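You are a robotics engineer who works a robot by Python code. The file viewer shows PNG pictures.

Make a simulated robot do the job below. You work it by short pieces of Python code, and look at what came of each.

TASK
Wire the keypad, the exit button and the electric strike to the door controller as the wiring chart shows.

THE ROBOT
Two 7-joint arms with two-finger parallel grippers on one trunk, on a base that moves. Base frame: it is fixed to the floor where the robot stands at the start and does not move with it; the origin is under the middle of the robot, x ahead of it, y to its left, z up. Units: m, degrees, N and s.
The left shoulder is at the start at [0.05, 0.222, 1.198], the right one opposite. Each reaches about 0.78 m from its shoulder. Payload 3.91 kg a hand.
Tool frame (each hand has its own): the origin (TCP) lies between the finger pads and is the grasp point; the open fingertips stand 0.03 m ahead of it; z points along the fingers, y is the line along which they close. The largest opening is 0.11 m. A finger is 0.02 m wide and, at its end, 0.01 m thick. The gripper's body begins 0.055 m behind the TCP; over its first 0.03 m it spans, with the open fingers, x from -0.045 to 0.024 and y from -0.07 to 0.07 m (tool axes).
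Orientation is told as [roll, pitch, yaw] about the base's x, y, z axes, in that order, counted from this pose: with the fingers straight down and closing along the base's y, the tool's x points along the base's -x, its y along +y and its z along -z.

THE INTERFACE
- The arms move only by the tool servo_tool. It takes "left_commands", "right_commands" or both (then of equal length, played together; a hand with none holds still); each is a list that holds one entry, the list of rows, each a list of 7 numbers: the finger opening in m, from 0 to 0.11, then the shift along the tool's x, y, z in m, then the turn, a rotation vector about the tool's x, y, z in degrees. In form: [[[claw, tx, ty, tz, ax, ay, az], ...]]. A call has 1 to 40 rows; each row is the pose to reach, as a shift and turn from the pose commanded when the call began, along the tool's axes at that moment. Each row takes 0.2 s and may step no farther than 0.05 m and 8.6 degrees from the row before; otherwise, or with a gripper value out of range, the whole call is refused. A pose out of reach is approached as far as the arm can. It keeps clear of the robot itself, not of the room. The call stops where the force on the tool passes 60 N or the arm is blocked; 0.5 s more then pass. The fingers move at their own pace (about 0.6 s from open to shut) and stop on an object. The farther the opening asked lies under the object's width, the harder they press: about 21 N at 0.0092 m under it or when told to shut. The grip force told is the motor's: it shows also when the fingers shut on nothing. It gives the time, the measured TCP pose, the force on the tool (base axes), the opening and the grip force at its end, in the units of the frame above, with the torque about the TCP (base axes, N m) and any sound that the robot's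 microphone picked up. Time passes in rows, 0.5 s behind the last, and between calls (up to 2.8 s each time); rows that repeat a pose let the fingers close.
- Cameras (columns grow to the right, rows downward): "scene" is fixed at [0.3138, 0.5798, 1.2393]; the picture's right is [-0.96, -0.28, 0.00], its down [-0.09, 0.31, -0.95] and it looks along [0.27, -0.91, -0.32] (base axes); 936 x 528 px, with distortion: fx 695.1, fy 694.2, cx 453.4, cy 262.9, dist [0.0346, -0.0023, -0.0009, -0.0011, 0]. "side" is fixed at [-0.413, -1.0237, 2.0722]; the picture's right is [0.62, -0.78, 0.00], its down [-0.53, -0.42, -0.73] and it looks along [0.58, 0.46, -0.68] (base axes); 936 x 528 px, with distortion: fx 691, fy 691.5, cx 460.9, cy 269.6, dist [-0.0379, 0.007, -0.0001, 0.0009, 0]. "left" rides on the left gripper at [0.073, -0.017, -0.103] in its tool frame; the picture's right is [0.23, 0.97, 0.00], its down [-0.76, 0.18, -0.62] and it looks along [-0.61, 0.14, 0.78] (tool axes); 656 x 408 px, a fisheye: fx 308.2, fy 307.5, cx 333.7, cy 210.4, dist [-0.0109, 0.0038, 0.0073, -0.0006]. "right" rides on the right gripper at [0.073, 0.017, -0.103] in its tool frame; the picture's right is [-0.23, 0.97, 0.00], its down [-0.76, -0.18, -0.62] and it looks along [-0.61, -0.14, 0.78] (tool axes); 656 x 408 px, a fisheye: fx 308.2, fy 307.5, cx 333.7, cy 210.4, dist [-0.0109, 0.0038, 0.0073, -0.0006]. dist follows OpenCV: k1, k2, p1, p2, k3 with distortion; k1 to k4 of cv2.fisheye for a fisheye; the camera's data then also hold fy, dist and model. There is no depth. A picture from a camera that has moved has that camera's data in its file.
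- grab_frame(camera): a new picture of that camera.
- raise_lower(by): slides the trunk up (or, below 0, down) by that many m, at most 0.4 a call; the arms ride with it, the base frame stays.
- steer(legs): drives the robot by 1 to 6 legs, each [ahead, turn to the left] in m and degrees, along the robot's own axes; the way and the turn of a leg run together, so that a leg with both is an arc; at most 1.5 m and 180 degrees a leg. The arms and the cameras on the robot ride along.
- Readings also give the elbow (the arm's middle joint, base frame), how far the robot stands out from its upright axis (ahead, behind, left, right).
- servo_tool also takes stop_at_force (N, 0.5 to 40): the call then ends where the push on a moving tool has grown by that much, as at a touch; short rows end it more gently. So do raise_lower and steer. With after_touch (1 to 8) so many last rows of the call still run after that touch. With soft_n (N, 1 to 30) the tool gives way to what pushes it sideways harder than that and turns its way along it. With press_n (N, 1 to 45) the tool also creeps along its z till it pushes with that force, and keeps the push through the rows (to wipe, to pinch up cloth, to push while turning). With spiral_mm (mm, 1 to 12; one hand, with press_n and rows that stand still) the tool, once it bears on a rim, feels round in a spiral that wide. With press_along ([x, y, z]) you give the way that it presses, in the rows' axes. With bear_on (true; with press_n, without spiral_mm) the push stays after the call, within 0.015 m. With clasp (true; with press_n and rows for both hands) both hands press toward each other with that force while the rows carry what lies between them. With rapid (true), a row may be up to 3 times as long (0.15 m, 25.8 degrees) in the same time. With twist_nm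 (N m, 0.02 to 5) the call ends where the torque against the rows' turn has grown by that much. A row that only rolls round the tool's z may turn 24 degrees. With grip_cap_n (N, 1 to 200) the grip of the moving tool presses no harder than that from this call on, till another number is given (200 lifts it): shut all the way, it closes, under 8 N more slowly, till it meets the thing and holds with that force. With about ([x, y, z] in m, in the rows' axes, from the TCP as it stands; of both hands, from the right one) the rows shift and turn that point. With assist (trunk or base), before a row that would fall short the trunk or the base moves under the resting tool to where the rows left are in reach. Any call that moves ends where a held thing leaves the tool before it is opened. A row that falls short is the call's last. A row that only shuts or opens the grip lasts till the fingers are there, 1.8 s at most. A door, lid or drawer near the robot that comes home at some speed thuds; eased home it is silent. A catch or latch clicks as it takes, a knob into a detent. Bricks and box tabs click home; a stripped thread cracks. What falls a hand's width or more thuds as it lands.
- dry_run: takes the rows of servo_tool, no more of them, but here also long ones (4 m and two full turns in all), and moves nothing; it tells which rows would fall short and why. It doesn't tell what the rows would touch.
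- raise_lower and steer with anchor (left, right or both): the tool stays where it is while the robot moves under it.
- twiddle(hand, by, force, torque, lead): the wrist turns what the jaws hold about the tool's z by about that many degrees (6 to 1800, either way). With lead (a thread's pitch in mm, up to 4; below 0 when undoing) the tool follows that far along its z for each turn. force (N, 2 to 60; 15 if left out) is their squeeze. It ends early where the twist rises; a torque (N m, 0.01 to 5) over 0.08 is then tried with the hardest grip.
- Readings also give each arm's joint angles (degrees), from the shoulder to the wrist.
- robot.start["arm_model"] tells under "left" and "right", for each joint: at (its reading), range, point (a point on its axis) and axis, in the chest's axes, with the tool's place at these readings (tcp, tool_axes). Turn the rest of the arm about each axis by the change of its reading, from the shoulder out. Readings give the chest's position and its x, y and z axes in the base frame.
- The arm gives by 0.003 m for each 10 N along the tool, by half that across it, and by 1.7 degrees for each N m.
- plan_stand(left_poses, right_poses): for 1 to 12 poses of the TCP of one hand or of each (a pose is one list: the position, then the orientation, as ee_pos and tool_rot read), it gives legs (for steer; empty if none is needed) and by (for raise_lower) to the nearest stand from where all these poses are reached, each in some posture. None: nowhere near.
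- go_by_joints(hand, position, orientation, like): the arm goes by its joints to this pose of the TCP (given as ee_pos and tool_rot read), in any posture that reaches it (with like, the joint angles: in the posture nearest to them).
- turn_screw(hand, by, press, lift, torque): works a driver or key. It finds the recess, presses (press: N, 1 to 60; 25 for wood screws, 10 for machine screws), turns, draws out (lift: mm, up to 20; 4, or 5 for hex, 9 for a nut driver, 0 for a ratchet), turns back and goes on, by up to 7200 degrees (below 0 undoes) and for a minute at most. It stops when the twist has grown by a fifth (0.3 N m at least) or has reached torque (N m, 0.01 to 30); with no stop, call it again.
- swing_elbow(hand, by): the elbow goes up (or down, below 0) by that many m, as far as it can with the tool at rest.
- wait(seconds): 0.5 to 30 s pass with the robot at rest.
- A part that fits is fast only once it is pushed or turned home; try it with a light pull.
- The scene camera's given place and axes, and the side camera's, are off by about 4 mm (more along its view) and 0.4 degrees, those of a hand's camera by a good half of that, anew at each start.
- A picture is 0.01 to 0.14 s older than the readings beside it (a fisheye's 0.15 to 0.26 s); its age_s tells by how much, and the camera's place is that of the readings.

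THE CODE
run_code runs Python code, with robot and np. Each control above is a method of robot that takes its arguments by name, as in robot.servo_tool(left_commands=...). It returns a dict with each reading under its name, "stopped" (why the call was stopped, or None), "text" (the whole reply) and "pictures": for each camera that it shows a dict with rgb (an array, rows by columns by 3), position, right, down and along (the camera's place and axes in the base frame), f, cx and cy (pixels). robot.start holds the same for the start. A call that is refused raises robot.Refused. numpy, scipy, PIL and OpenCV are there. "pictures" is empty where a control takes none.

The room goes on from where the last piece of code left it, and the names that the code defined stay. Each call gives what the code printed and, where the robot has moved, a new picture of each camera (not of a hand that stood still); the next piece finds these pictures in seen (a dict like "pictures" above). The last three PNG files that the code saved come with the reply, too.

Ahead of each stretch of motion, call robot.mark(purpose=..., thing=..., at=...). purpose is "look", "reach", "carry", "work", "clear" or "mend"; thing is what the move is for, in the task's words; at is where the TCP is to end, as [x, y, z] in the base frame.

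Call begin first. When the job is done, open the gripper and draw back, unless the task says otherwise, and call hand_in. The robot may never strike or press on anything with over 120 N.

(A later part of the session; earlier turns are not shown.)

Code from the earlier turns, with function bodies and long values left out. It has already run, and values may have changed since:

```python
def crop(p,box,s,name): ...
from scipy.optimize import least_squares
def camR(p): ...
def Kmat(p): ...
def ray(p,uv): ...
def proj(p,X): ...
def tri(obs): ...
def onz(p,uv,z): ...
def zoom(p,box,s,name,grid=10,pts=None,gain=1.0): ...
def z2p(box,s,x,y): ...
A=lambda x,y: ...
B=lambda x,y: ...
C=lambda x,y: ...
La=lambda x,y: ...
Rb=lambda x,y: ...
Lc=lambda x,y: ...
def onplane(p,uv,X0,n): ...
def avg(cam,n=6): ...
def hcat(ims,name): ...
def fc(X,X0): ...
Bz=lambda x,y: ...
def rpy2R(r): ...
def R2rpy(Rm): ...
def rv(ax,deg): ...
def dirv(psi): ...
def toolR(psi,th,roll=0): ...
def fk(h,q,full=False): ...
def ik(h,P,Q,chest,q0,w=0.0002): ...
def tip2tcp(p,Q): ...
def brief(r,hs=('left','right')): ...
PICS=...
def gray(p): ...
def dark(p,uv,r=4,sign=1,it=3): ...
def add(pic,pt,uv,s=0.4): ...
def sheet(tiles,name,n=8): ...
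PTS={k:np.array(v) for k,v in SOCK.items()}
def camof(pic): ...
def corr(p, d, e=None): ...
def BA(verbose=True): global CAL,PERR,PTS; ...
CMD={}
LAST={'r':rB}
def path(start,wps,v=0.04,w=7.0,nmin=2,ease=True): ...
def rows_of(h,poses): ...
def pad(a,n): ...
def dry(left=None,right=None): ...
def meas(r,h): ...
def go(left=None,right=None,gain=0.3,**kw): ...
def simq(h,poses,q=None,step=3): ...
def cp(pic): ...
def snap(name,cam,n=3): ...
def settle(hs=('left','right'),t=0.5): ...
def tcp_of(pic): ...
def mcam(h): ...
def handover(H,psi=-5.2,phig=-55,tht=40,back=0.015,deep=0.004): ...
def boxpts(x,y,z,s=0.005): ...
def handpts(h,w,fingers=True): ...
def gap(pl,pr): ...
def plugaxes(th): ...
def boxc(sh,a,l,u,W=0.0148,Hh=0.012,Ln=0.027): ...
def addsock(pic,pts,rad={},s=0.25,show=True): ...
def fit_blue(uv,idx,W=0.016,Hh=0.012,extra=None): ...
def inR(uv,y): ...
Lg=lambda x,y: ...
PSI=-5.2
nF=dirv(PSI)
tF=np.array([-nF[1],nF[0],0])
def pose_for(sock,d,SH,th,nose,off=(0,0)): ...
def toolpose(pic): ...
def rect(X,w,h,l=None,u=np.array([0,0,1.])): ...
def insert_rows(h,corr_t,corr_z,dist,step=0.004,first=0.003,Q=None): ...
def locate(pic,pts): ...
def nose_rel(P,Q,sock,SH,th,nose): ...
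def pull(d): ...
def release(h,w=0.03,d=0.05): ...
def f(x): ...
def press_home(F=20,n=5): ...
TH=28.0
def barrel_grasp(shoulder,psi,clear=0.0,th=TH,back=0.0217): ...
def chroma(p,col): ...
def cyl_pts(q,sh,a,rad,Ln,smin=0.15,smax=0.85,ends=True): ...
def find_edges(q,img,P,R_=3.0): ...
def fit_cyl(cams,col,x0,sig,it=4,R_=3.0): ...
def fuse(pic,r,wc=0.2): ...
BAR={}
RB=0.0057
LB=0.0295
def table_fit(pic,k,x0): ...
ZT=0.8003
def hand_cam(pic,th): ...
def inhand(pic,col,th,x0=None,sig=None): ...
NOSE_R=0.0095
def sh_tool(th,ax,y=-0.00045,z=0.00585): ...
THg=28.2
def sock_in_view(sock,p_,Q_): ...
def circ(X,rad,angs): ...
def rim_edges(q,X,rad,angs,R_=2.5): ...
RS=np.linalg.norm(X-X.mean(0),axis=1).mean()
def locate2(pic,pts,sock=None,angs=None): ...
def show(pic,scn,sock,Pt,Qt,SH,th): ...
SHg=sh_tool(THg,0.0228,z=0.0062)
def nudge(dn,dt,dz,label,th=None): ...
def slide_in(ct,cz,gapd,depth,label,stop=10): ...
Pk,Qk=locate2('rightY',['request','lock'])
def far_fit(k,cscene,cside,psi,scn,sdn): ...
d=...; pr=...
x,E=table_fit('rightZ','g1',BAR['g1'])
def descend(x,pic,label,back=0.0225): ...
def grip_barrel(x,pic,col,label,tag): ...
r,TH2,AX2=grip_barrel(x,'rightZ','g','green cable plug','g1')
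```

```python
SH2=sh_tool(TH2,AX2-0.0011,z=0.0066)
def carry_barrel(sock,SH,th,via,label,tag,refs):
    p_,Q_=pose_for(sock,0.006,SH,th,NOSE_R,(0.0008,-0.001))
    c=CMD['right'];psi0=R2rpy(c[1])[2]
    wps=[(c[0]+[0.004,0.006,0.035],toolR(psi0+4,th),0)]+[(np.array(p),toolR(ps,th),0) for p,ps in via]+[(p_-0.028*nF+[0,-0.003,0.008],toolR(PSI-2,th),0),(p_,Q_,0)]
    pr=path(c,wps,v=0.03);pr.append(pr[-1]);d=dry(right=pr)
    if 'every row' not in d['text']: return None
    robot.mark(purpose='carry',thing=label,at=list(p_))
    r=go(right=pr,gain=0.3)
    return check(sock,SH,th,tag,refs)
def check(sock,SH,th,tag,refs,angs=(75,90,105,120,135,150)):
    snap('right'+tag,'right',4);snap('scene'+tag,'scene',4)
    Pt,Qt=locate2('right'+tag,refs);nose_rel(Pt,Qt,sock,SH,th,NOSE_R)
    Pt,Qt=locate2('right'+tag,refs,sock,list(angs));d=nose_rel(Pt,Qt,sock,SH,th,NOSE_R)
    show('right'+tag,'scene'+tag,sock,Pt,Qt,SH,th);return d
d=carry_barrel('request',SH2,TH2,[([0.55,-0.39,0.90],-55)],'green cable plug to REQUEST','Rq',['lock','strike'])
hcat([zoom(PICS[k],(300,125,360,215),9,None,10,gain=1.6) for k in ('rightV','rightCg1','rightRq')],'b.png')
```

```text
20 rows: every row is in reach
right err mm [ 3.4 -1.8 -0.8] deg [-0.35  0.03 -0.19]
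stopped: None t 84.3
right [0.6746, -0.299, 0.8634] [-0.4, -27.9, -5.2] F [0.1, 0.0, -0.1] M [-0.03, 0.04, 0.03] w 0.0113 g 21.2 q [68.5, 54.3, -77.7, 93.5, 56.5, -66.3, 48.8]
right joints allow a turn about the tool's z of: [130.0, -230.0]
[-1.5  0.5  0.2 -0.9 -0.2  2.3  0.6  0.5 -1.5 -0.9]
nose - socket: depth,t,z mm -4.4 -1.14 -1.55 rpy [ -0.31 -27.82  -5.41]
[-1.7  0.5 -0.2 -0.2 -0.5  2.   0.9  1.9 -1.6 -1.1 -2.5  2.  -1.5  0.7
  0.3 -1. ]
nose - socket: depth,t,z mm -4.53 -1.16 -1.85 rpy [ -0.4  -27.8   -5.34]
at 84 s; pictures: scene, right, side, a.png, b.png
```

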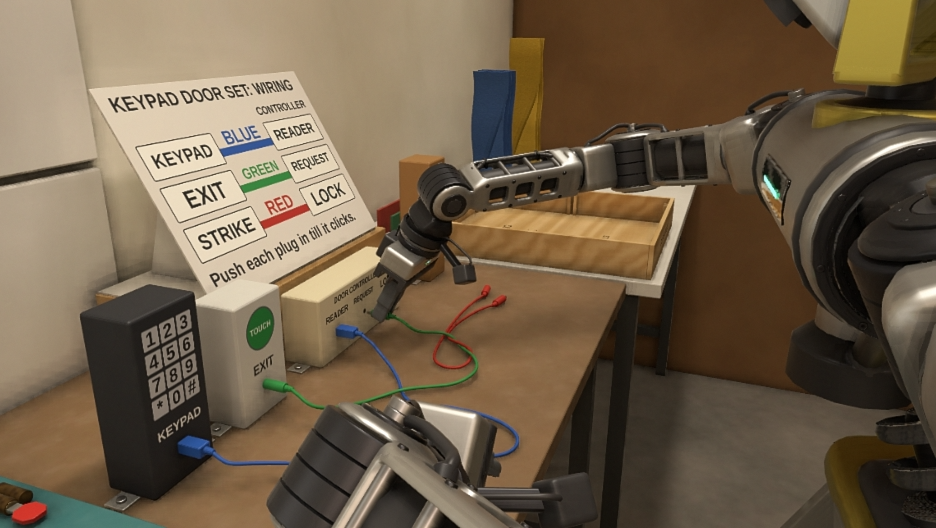

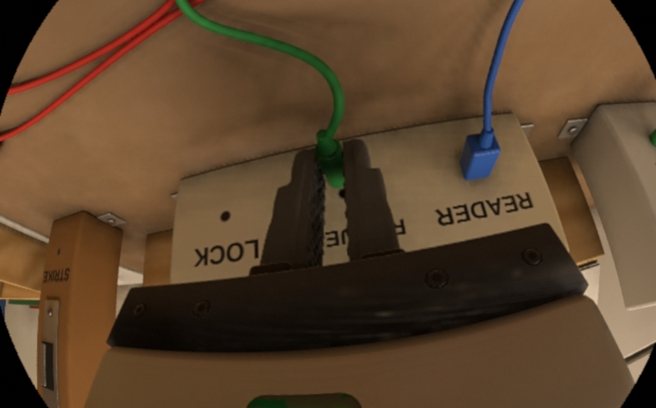

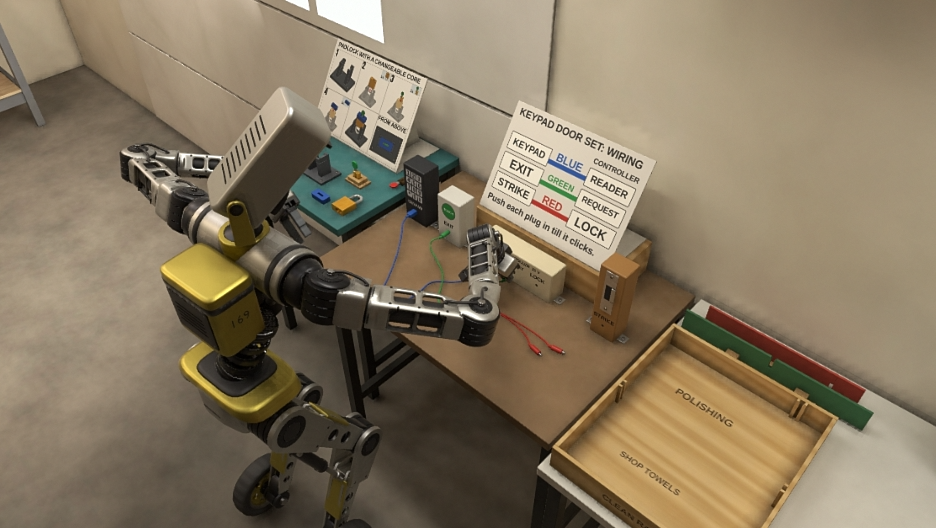

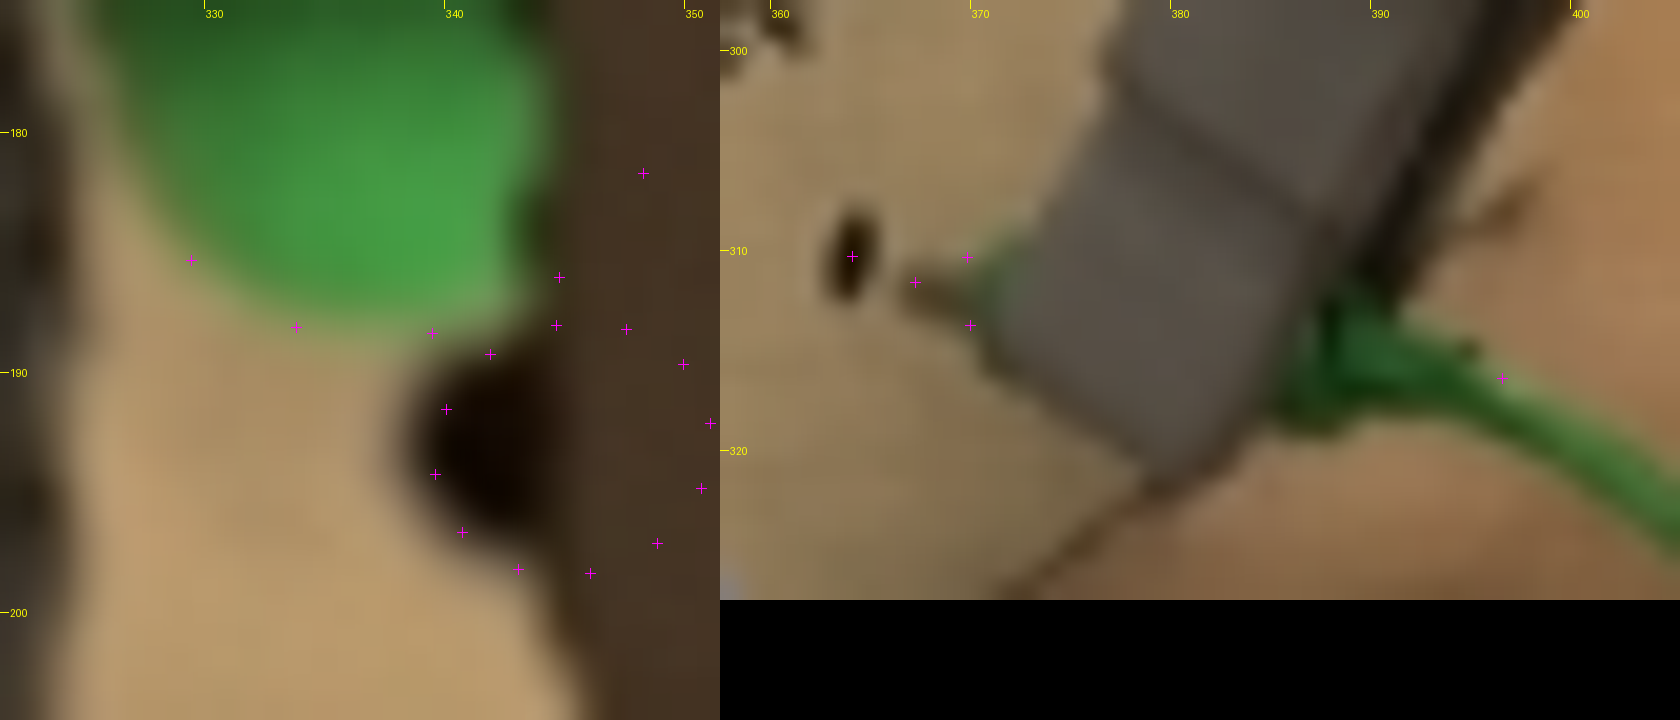

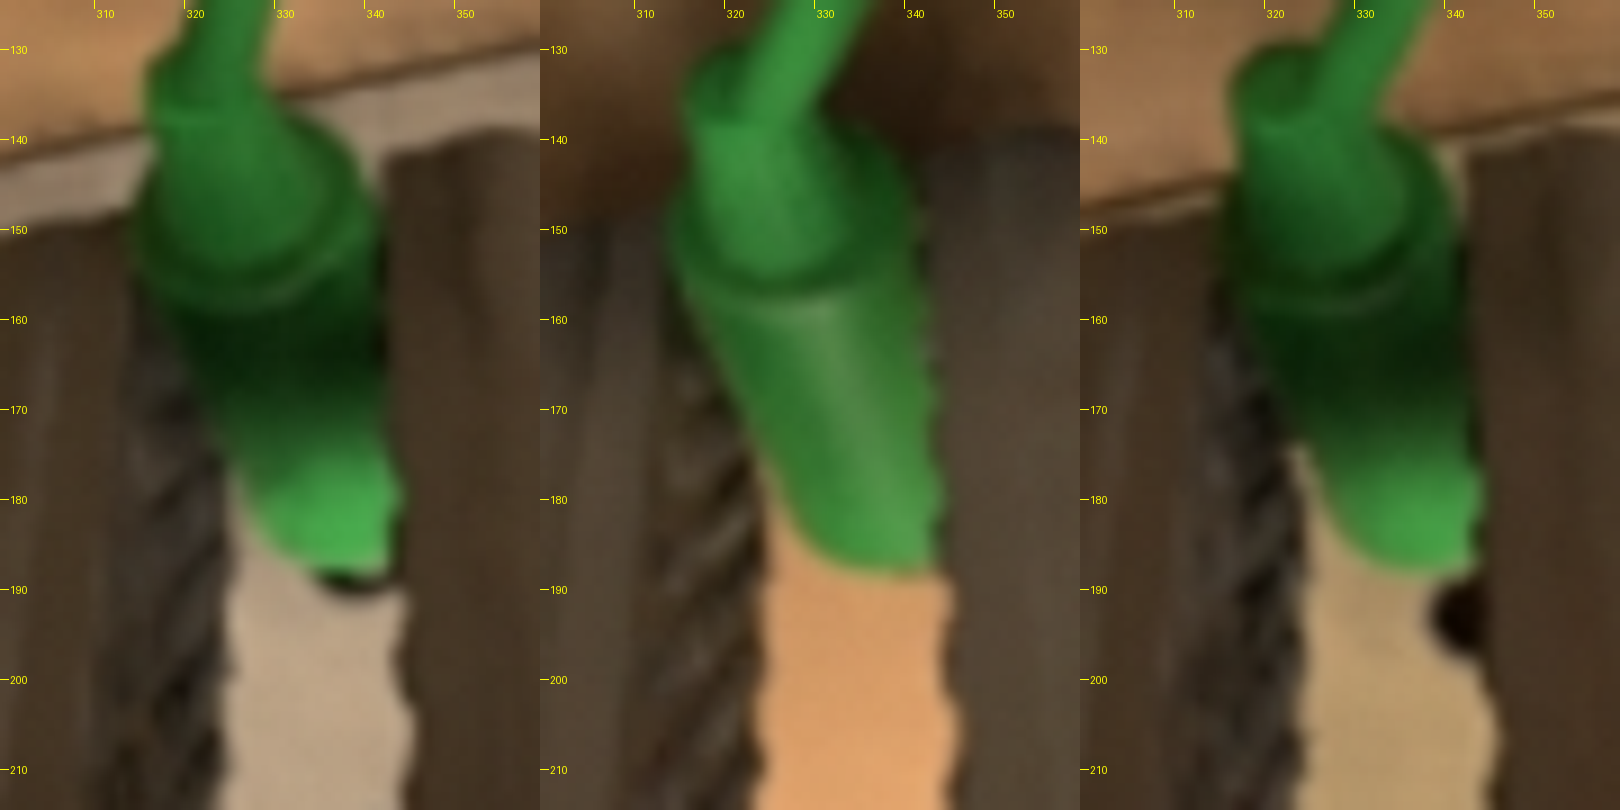

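```python
def arc_centre(pic,sock,angs):
    q=cp(pic);X=PTS[sock].copy()
    for i in range(3):
        e,n=rim_edges(q,X,RS,angs,2.5 if i==0 else 2.0)
        f=lambda y:((proj(q,circ(X+y[0]*tF+[0,0,y[1]],RS,angs))-e)*n).sum(1)
        s=least_squares(f,[0,0],x_scale=.001);X=X+s.x[0]*tF+[0,0,s.x[1]]
    print('arc',proj(q,X).round(2),s.fun.round(1),((X-PTS[sock])*1000).round(2));return X,proj(q,X)
X,u=arc_centre('rightRq','request',[125,140,155,170,185,200,215])
add('rightRq','request',u,0.3);t=addsock('rightRq',['lock','strike'])
for pic in ('rightL',): t+=addsock(pic,['exit','request','lock','strike'])
sheet(t,'b.png',6)
BA(False)
Pt,Qt=toolpose('rightRq');d=nose_rel(Pt,Qt,'request',SH2,TH2,NOSE_R)
show('rightRq','sceneRq','request',Pt,Qt,SH2,TH2)
```

```text
arc [344.34 192.46] [ 0.  -0.   0.1 -0.  -0.1 -0.1  0.1] [-0.05 -0.52 -0.57]
rightRq lock [224.91 215.85] [-0.2 -0.5]
   box (205, 196, 245, 236)
rightRq strike [ 58.33 251.35] [0.4 0.3]
   box (37, 231, 77, 271)
rightL exit [559.01 108.56] [-0.8 -1. ]
   box (539, 89, 579, 129)
rightL request [232.76 165.24] [ 0.1 -1.3]
   box (212, 146, 252, 186)
rightL lock [152.83 187.76] [ 0.2 -1.3]
   box (132, 169, 172, 209)
rightL strike [ 38.7  226.66] [-0.  -0.6]
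   box (18, 207, 58, 247)
keypad [0.7487 0.0704 0.8405] [0.8 0.5 0.6]
exit [ 0.7362 -0.0637  0.8407] [0.6 0.4 0.5]
reader [ 0.7215 -0.228   0.8404] [0.7 0.5 0.6]
request [ 0.7145 -0.3026  0.8403] [0.5 0.4 0.5]
lock [ 0.7079 -0.3774  0.8403] [0.5 0.5 0.5]
strike [ 0.6894 -0.5821  0.8401] [0.6 0.6 0.7]
g1 [ 0.4291 -0.5336  0.8083] [0.7 0.7 1.4]
g2 [ 0.467  -0.5438  0.8084] [0.7 0.7 1.4]
r1 [ 0.5427 -0.5262  0.8079] [0.8 0.7 1.2]
r2 [ 0.582  -0.5236  0.8078] [0.8 0.7 1.2]
b1 [ 0.4568 -0.0318  0.8108] [0.6 0.6 1. ]
b2 [ 0.495  -0.0193  0.8104] [0.6 0.6 0.9]
b2f [ 0.4906 -0.0069  0.8146] [0.5 0.5 0.9]
b2r [ 0.4992 -0.0322  0.8153] [0.5 0.5 1. ]
b1f [ 0.4527 -0.0197  0.8149] [0.5 0.5 0.9]
b1r [ 0.4615 -0.0449  0.8144] [0.5 0.5 1. ]
nose - socket: depth,t,z mm -5.23 -0.56 -1.08 rpy [ -0.33 -27.83  -5.26]
at 84 s; pictures: b.png, a.png
```

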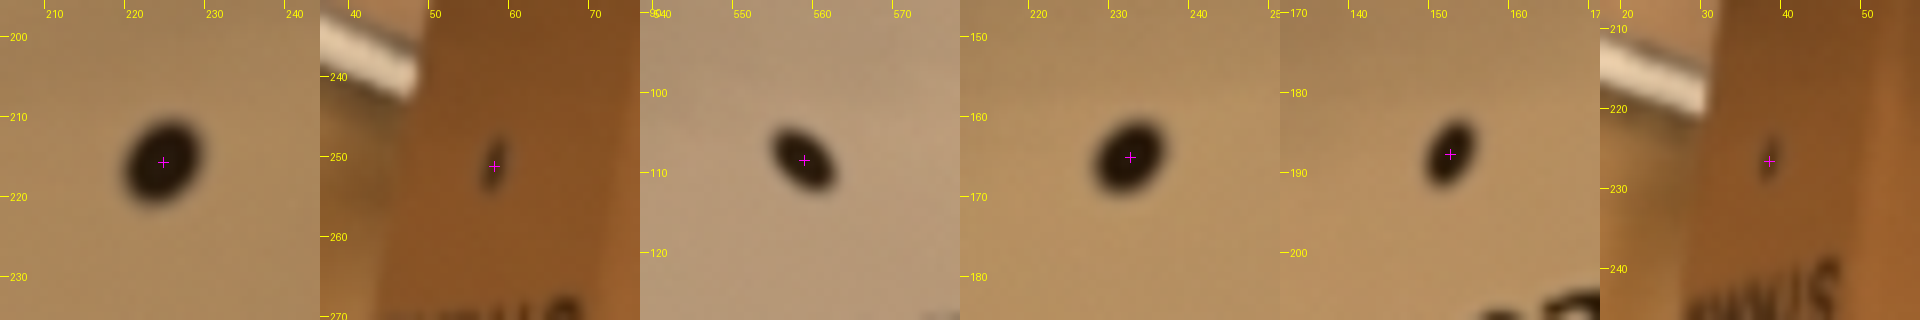

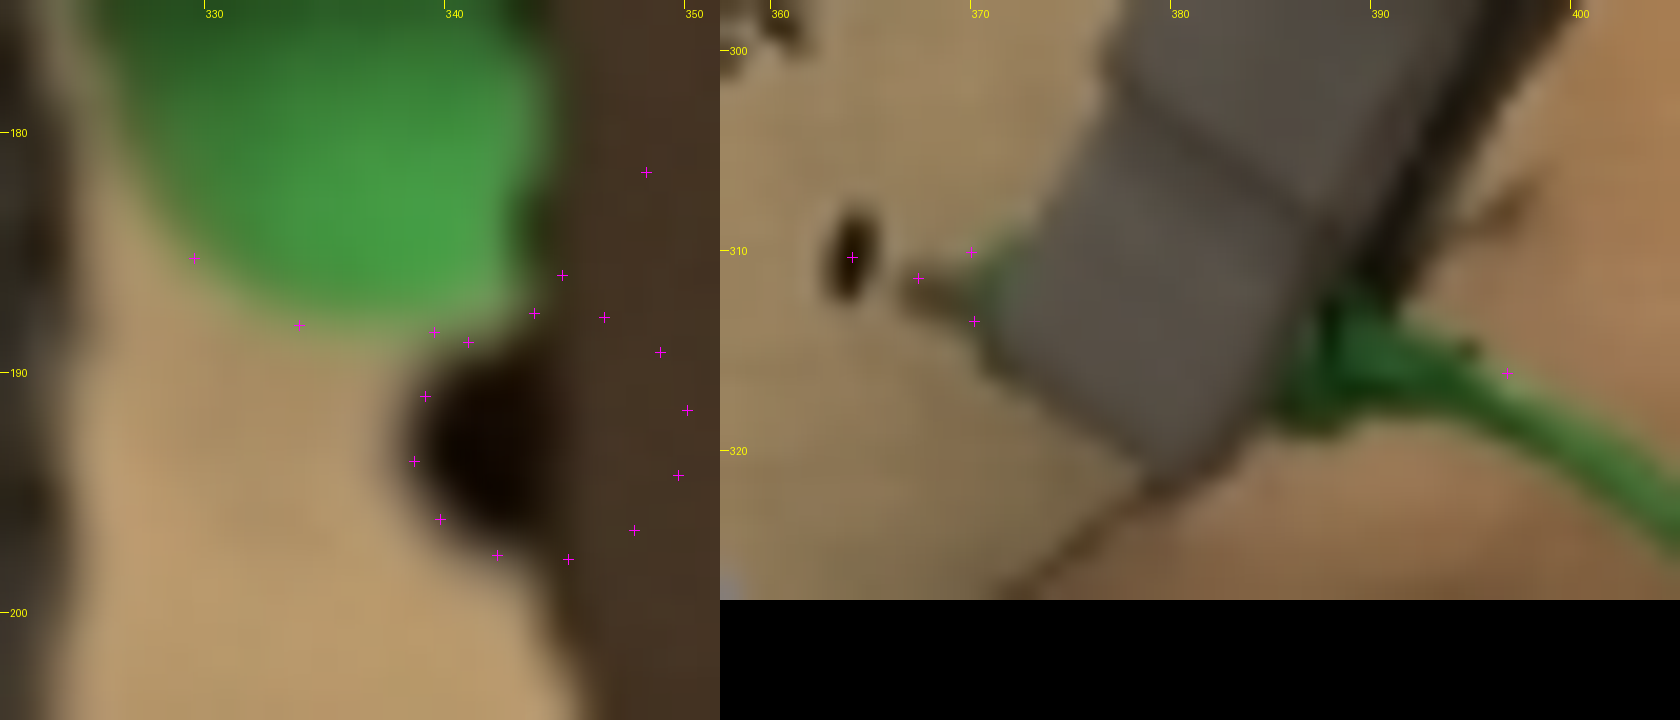

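```python
def slide_in(ct,cz,gapd,depth,label,stop=10):
    P_before=meas(LAST['r'],'right')[0];p0,Q0,g=CMD['right'];c=ct*tF+np.array([0,0,cz])
    ds=[0.0008]+list(np.arange(0.0025,gapd+depth-0.001,0.0025))+[gapd+depth]
    pr=[(p0+c+d*nF,Q0,g) for d in ds]
    robot.mark(purpose='work',thing=label,at=list(pr[-1][0]))
    r=go(right=pr,stop_at_force=stop,gain=0)
    dd=(meas(r,'right')[0]-P_before)@nF-gapd;print('depth by reading mm',round(dd*1000,1),'heard',r.get('heard'))
    return r,dd
r,dd=slide_in(0.0006,0.0016,0.0042,0.0095,'green cable plug into REQUEST')
if dd>0.0035: r=press_home(18)
else: r=settle(['right'])
snap('rightRq2','right',4);snap('sceneRq2','scene',4)
Pi,Qi=locate2('rightRq2',['lock','strike']);nose_rel(Pi,Qi,'request',SH2,TH2,NOSE_R)
show('rightRq2','sceneRq2','request',Pi,Qi,SH2,TH2)
```

```text
right err mm [-2.9 -1.1 -0.1] deg [-0.27  0.73 -0.18]
stopped: None t 86.1
right [0.683, -0.2995, 0.8655] [-0.5, -27.2, -5.2] F [-9.1, -0.3, 3.0] M [-0.02, 0.17, -0.04] w 0.0112 g 20.5 q [69.1, 52.6, -77.3, 90.4, 57.6, -66.8, 47.0]
right joints allow a turn about the tool's z of: [200.0, -230.0]
depth by reading mm 4.2 heard None
right err mm [ 1.8 -1.2 -0.9] deg [-0.43  0.94 -0.17]
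stopped: None t 87.3
right [0.6877, -0.2996, 0.8647] [-0.7, -27.0, -5.1] F [-15.1, 0.0, 3.4] M [0.0, 0.25, 0.0] w 0.0112 g 20.8 q [69.4, 51.6, -77.2, 88.6, 58.1, -66.9, 45.9]
right joints allow a turn about the tool's z of: [200.0, -230.0]
heard: snap
heard snap
[ 0.8  0.   0.8  0.1  0.5 -0.4  0.   0.3  0.2 -0.1]
nose - socket: depth,t,z mm 10.24 -0.2 0.07 rpy [ -0.61 -27.04  -5.03]
at 87 s; pictures: scene, right, side, a.png
```

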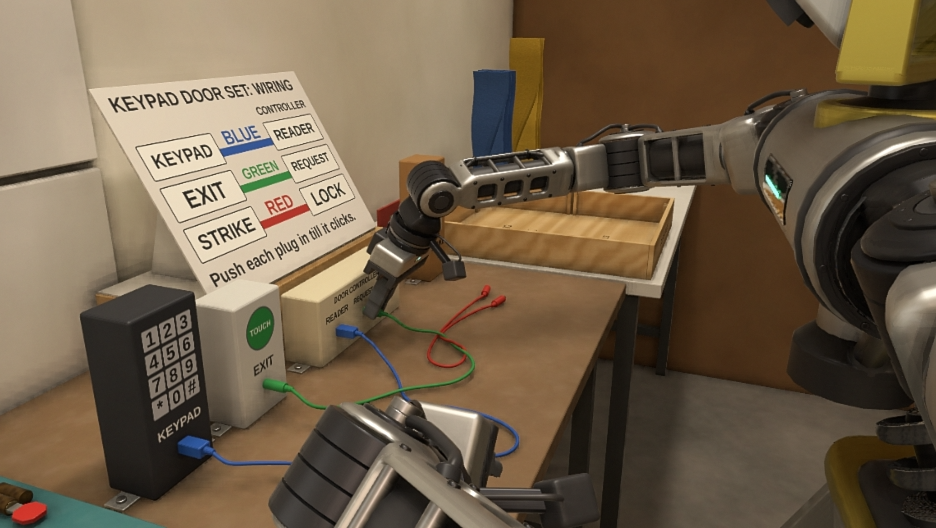

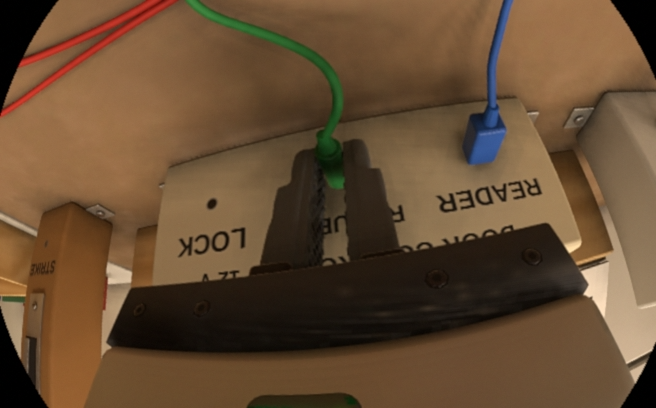

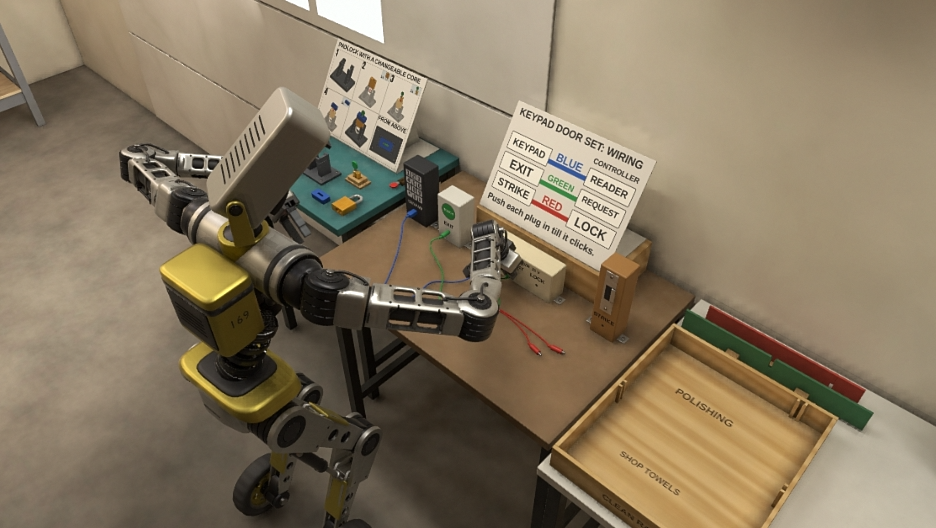

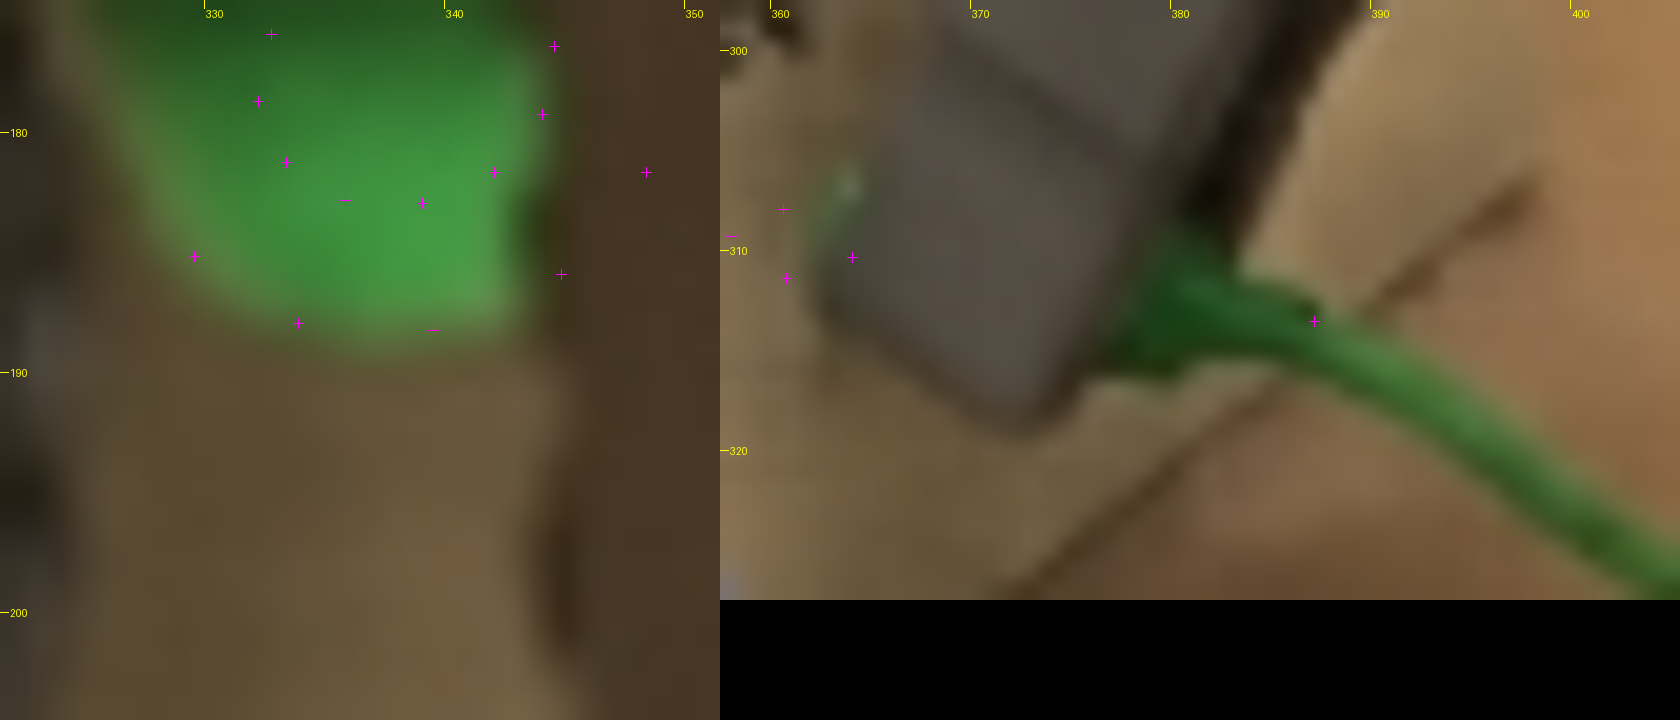

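```python
def pull_release(sock,SH,th,Pi,Qi,refs,label,tag,k=0.00042,angs=None):
    F=-np.array(LAST['r']['right_contact_force'])@nF
    d0=nose_rel(Pi,Qi,sock,SH,th,NOSE_R)@nF
    CMD['right']=[Pi+F*k*nF,Qi,0.0]
    r=pull((F+4.5)*k);Fp=np.array(r['right_contact_force'])@nF
    snap('rightPull'+tag,'right');Pk,Qk=locate2('rightPull'+tag,refs);d=nose_rel(Pk,Qk,sock,SH,th,NOSE_R)@nF
    if d>d0-0.001 and Fp>1.0:
        CMD['right']=[Pk-Fp*k*nF,Qk,0.0]
        pr=release('right',0.028,0.04)
        robot.mark(purpose='clear',thing=label,at=list(pr[-1][0]))
        r=go(right=pr,gain=0.6);return True
    print('NOT released');return False
ok=pull_release('request',SH2,TH2,Pi,Qi,['lock','strike'],'green cable plug','Rq')
snap('scene15','scene',4);snap('side4','side',4)
zoom(PICS['scene15'],(340,270,540,400),7,'a.png',10)
zoom(PICS['side4'],(490,300,580,370),10,'b.png',10)
```

```text
nose - socket: depth,t,z mm 10.24 -0.2 0.07 rpy [ -0.61 -27.04  -5.03]
right err mm [ 1.2 -0.2 -1.3] deg [ 0.1  -0.97  0.03]
stopped: None t 88.2
right [0.6873, -0.2996, 0.8642] [-0.4, -28.0, -5.1] F [2.8, -0.8, -0.9] M [-0.02, 0.02, 0.0] w 0.0112 g 20.7 q [68.9, 52.4, -77.0, 90.0, 57.0, -66.2, 46.9]
right joints allow a turn about the tool's z of: [200.0, -230.0]
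axial force 2.9
[ 1.4 -0.4  1.1  0.1  0.7 -0.9 -0.2  0.4  0.6 -0.1]
nose - socket: depth,t,z mm 10.15 -0.11 0.27 rpy [ -0.5  -27.97  -5.06]
right err mm [-1.7 -0.2 -0.1] deg [ 0.09 -0.04 -0.09]
stopped: None t 90.0
right [0.6659, -0.2976, 0.9003] [-0.4, -28.0, -5.2] F [0.3, -0.1, 0.5] M [0.0, 0.01, 0.02] w 0.0281 g 0.3 q [71.1, 56.1, -75.1, 97.3, 58.7, -71.4, 48.6]
right joints allow a turn about the tool's z of: [130.0, -230.0]
at 90 s; pictures: scene, right, side, a.png, b.png
```

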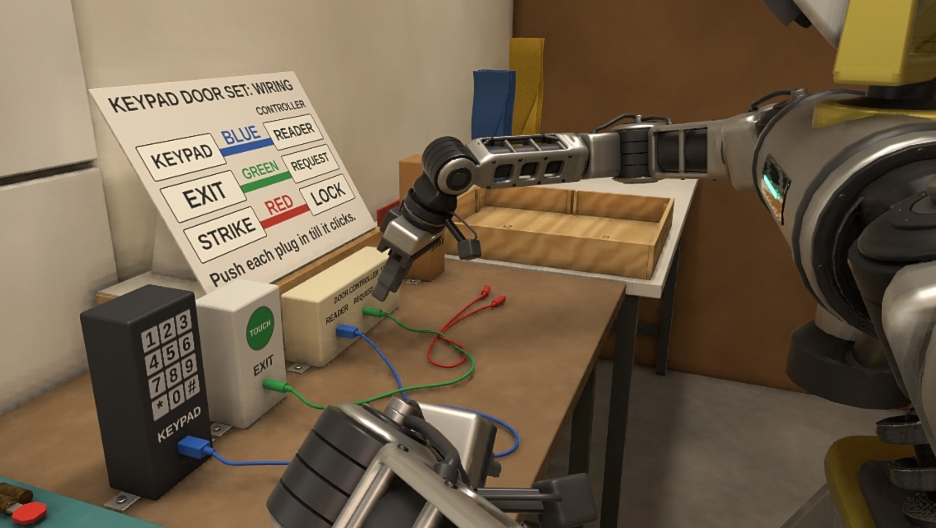

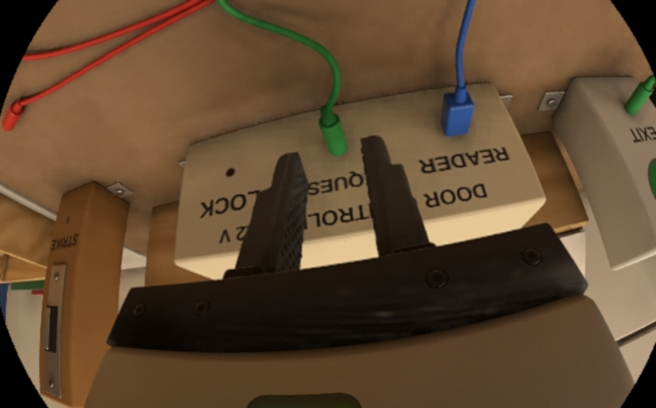

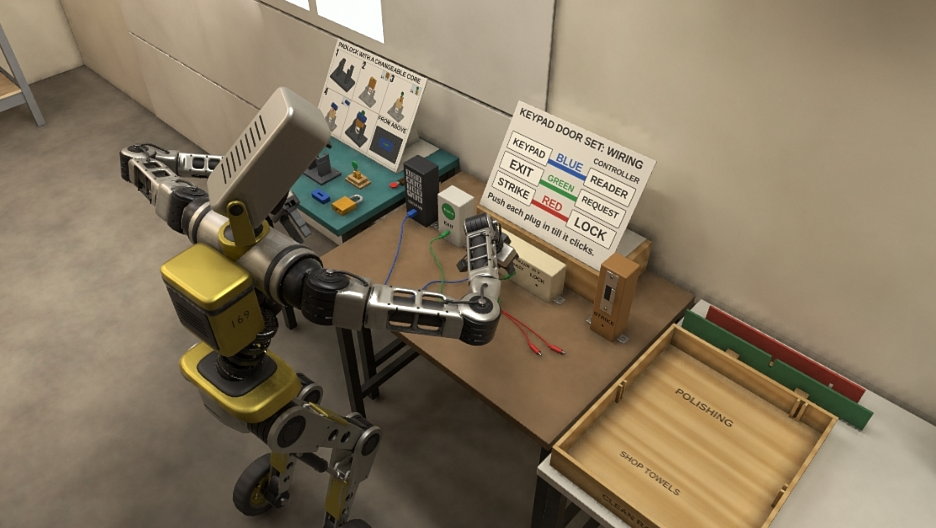

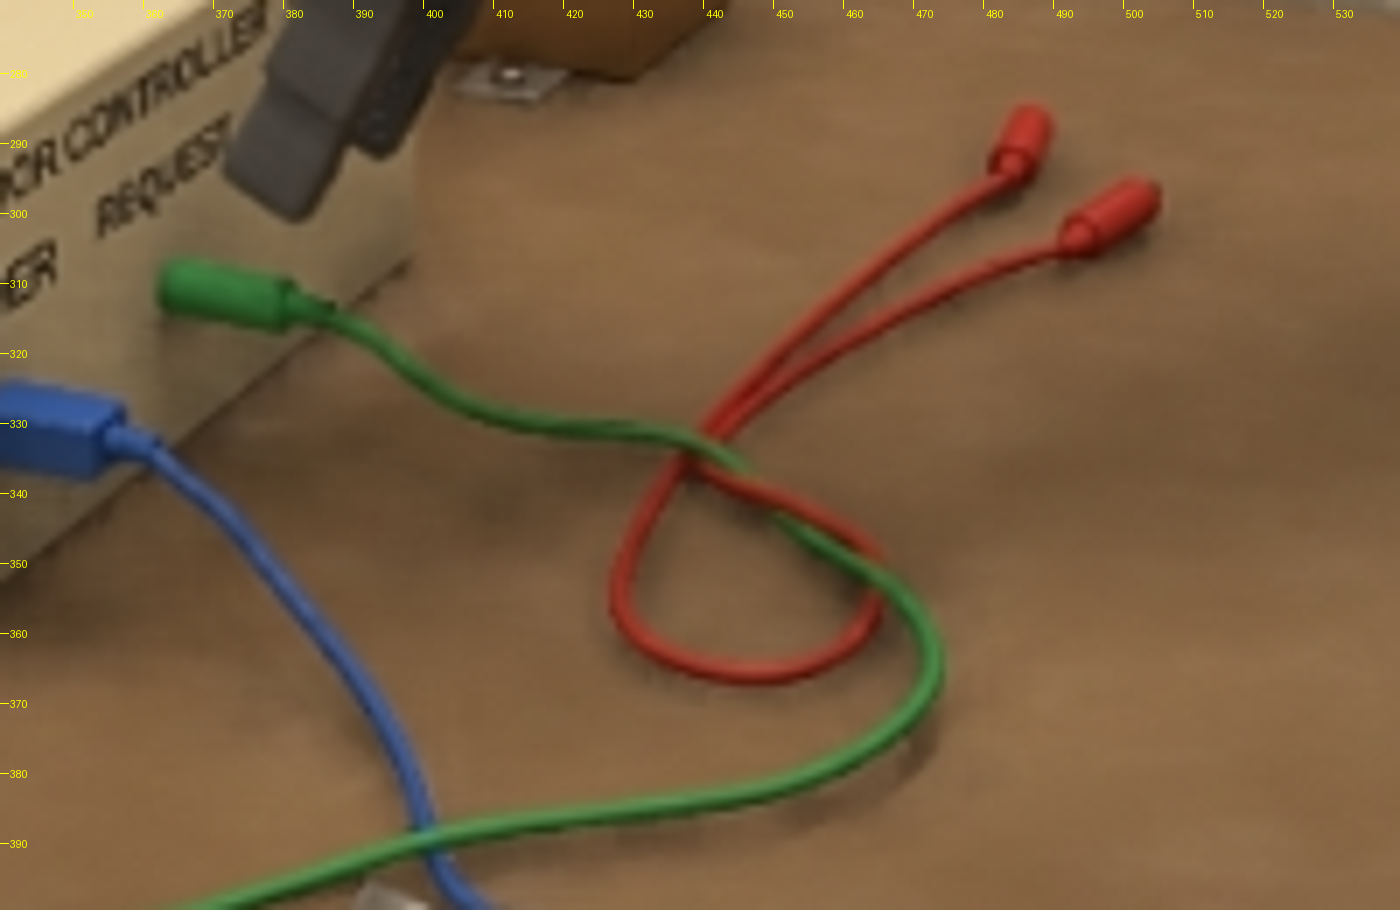

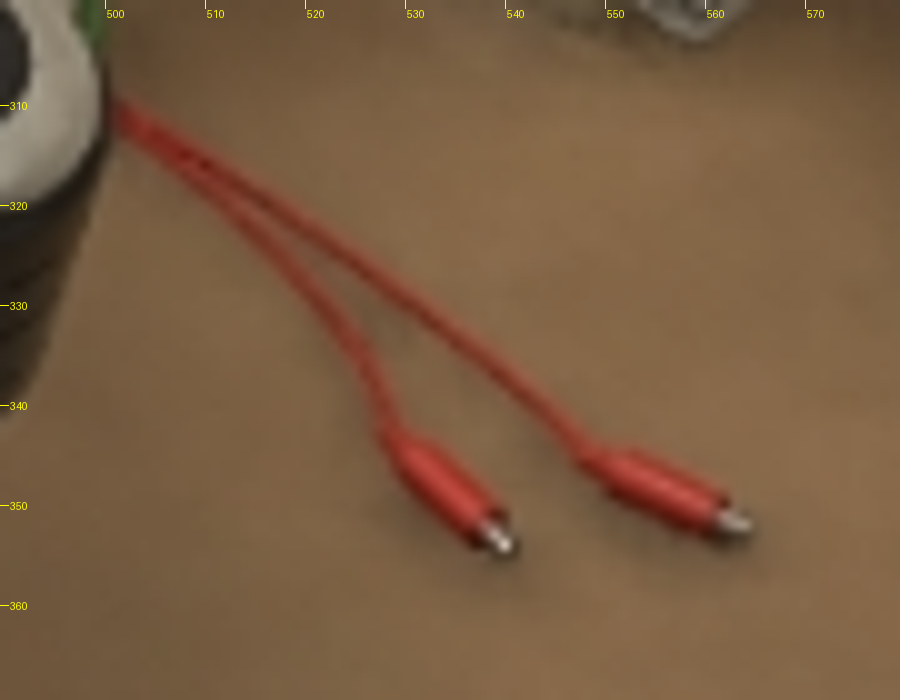

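```python
BAR['r2']=far_fit('r2',(485.6,289.7),(555.7,348.3),-86,'scene15','side4')
BAR['r1']=far_fit('r1',(498,300.3),(534.3,348.6),-107,'scene15','side4')
x=BAR['r2'].copy();x[:2]=[0.5825,-0.538];x[3]=-86.3
pg_,Qg_=barrel_grasp(x[:3],x[3],0.03)
pr=path(CMD['right'],[(np.array([0.605,-0.41,0.91]),toolR(-45,TH),0.028),(pg_,Qg_,0.028)]);pr.append(pr[-1])
simq('right',pr,step=5);d=dry(right=pr)
if 'every row' in d['text']:
    robot.mark(purpose='reach',thing='red cable plug',at=list(barrel_grasp(x[:3],x[3],0)[0]))
    r=go(right=pr,gain=0.4)
    snap('rightPr2','right');fuse('rightPr2',r)
    x,E=table_fit('rightPr2','r2',x)
    zoom(PICS['rightPr2'],(230,20,390,170),6,'a.png',10,gain=1.4,pts=E[0][0])
```

```text
r2 [ 0.5829 -0.5207  0.8076] [ 5.84500e-01 -5.35700e-01  8.06100e-01 -8.46197e+01 -1.00000e-04
  5.80000e-03  2.95000e-02] 0.17
r1 [ 0.5513 -0.4802  0.8067] [ 5.473000e-01 -4.945000e-01  8.059000e-01 -1.064983e+02  1.000000e-04
  5.800000e-03  2.950000e-02] 0.17
0 [ 71.  57. -75.  98.  58. -72.  51.] 0.0 0.0 elb [ 0.34 -0.46  1.07] wr [ 0.57 -0.29  1.07]
5 [ 73.  68. -77. 104.  56. -82.  78.] 0.0 0.0 elb [ 0.3  -0.49  1.09] wr [ 0.54 -0.34  1.08]
10 [ 75.  69. -83.  93.  56. -87. 100.] 0.0 0.0 elb [ 0.29 -0.49  1.09] wr [ 0.56 -0.4   1.05]
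14 [ 75.  67. -88.  84.  58. -86. 108.] 0.0 0.0 elb [ 0.3  -0.49  1.09] wr [ 0.58 -0.42  1.03]
15 rows: every row is in reach
right err mm [-1.  -0.4 -1.3] deg [0.4  0.03 0.  ]
stopped: None t 93.3
right [0.5798, -0.5115, 0.8602] [0.0, -27.6, -86.3] F [0.0, 1.0, 0.1] M [-0.03, 0.01, 0.0] w 0.0281 g 0.0 q [64.0, 66.3, -73.1, 84.0, 53.6, -88.9, 105.3]
right joints allow a turn about the tool's z of: [70.0, -280.0]
r2 [ 5.8270e-01 -5.3630e-01  8.0600e-01 -8.5806e+01 -5.0000e-04  5.9000e-03
  2.9500e-02] 0.23
at 93 s; pictures: scene, right, side, a.png
```

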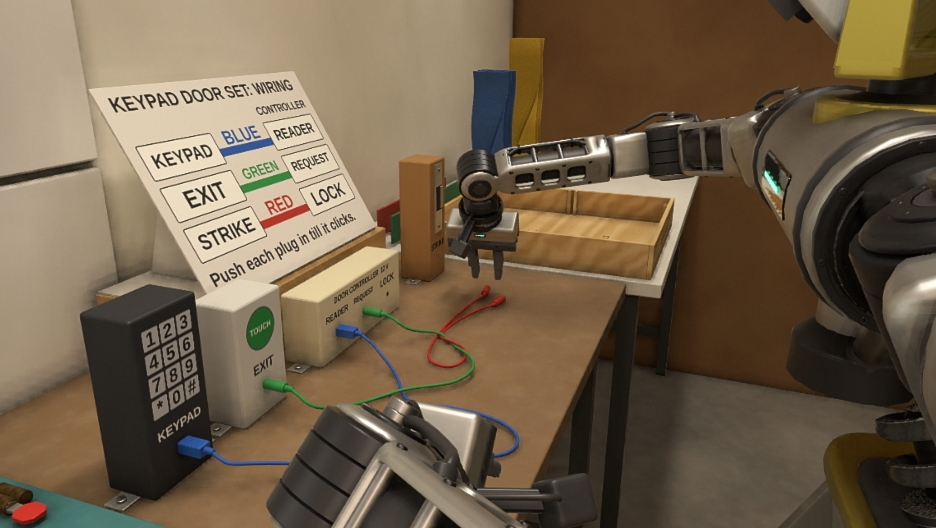

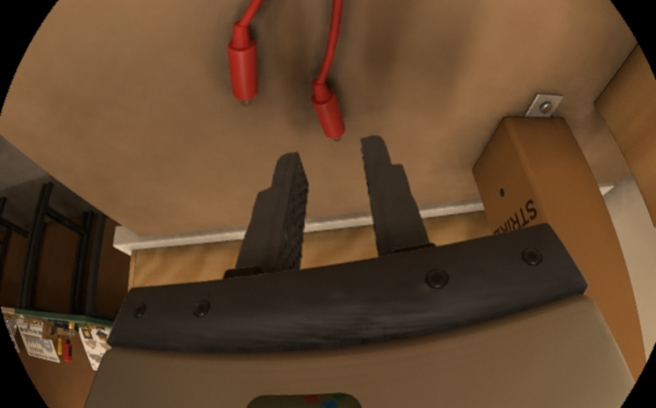

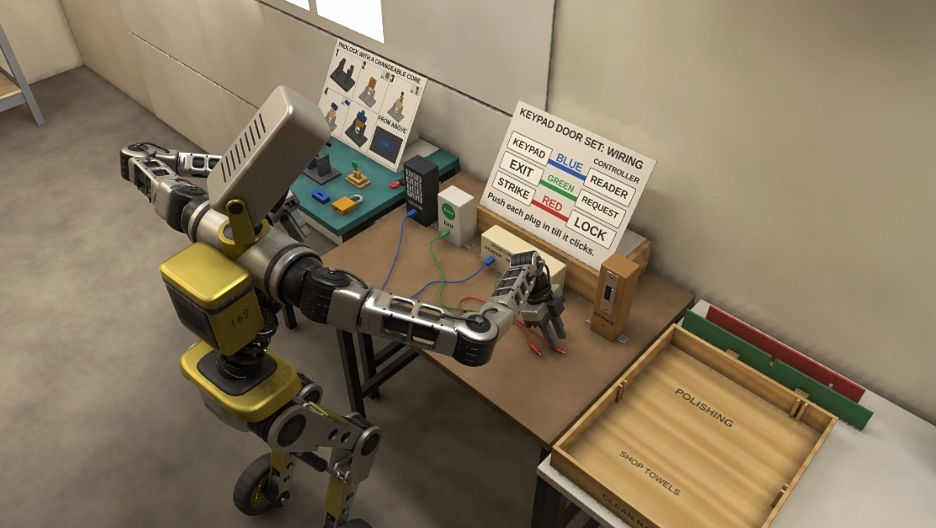

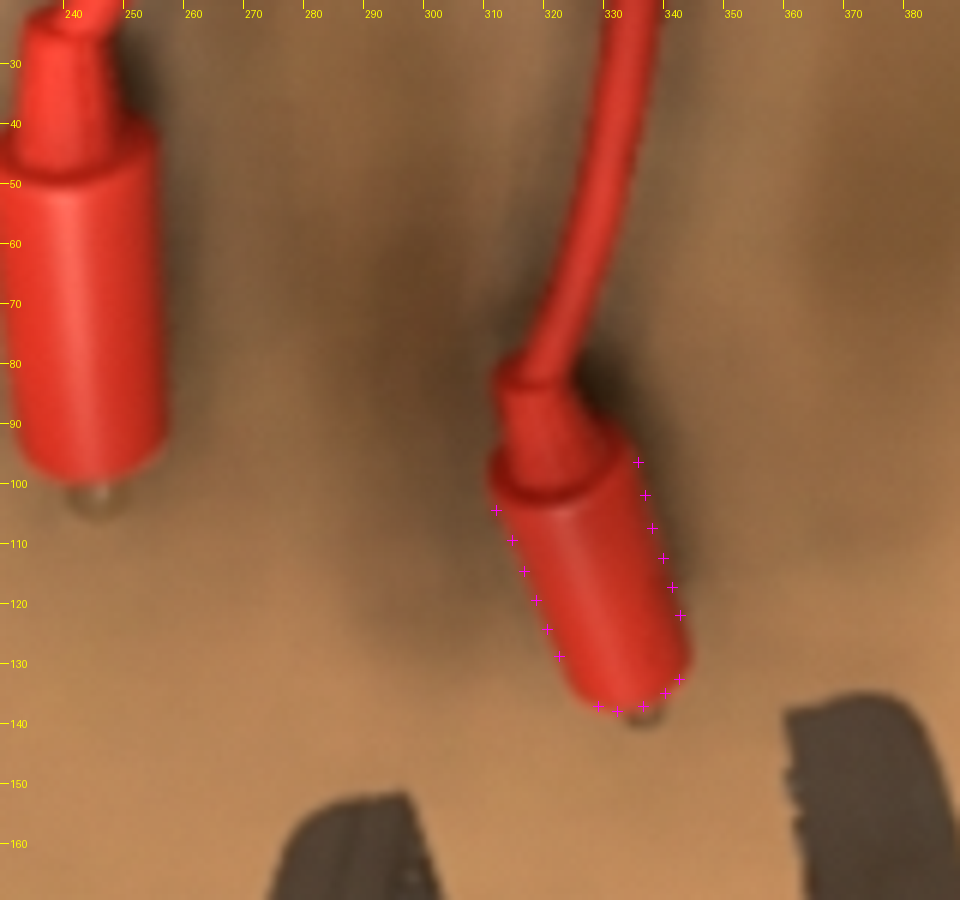

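```python
t=addsock('rightPr2',['strike'])
r,TH3,AX3=grip_barrel(x,'rightPr2','r','red cable plug','r2');print(TH3,AX3)
t+=addsock('rightCr2',['strike']);sheet(t,'b.png')
BA(False)
```

```text
rightPr2 strike [501.67 192.07] [-1.3  0.1]
   box (482, 171, 522, 211)
right err mm [-1.1  0.   4.4] deg [0.2  0.01 0.01]
stopped: stopped in row 9 (right hand): the force on the tool changed by as much as was asked; the commanded pose now lies on the row's line, as far along as the tool got t 96.0
right [0.5806, -0.5083, 0.8323] [0.0, -27.8, -85.8] F [-0.3, -0.8, 0.6] M [-0.05, -0.01, 0.03] w 0.0281 g 0.0 q [61.0, 64.5, -73.8, 81.9, 52.2, -85.4, 106.5]
right joints allow a turn about the tool's z of: [70.0, -280.0]
stopped in row 9 (right hand): the force on the tool changed by as much as was asked; the commanded pose now lies on the row's line, as far along as the tool got
corner z 0.8011
in hand: shoulder-corner mm [23.64 -0.89  5.74] yaw,pitch [-0.11 -0.01] r 5.88 rms 0.18
right err mm [ 0.   0.  -0.3] deg [0. 0. 0.]
stopped: None t 96.5
right [0.5806, -0.5083, 0.8323] [0.0, -27.8, -85.8] F [-0.6, -1.0, 0.1] M [0.02, -0.04, 0.02] w 0.0109 g 21.1 q [61.0, 64.5, -73.8, 81.9, 52.2, -85.4, 106.5]
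right joints allow a turn about the tool's z of: [70.0, -280.0]
27.8 0.023644234732554482
rightCr2 strike [509.93 233.18] [0.6 0.1]
   box (489, 213, 529, 253)
keypad [0.7485 0.0704 0.8406] [0.7 0.5 0.6]
exit [ 0.736  -0.0637  0.8407] [0.6 0.4 0.5]
reader [ 0.7213 -0.228   0.8404] [0.6 0.5 0.6]
request [ 0.7144 -0.3026  0.8403] [0.5 0.4 0.5]
lock [ 0.7077 -0.3775  0.8403] [0.4 0.5 0.5]
strike [ 0.6891 -0.5821  0.8402] [0.4 0.6 0.5]
g1 [ 0.4289 -0.5336  0.8084] [0.6 0.7 1.4]
g2 [ 0.4668 -0.5438  0.8085] [0.6 0.7 1.3]
r1 [ 0.5425 -0.5262  0.808 ] [0.7 0.7 1.2]
r2 [ 0.5818 -0.5237  0.8079] [0.8 0.7 1.1]
b1 [ 0.4567 -0.0318  0.8109] [0.6 0.6 1. ]
b2 [ 0.4949 -0.0193  0.8104] [0.6 0.5 0.9]
b2f [ 0.4905 -0.0069  0.8146] [0.5 0.5 0.9]
b2r [ 0.4991 -0.0322  0.8153] [0.5 0.5 1. ]
b1f [ 0.4526 -0.0197  0.8149] [0.5 0.5 0.9]
b1r [ 0.4614 -0.0449  0.8144] [0.5 0.5 1. ]
at 97 s; pictures: scene, right, side, a.png, b.png
```

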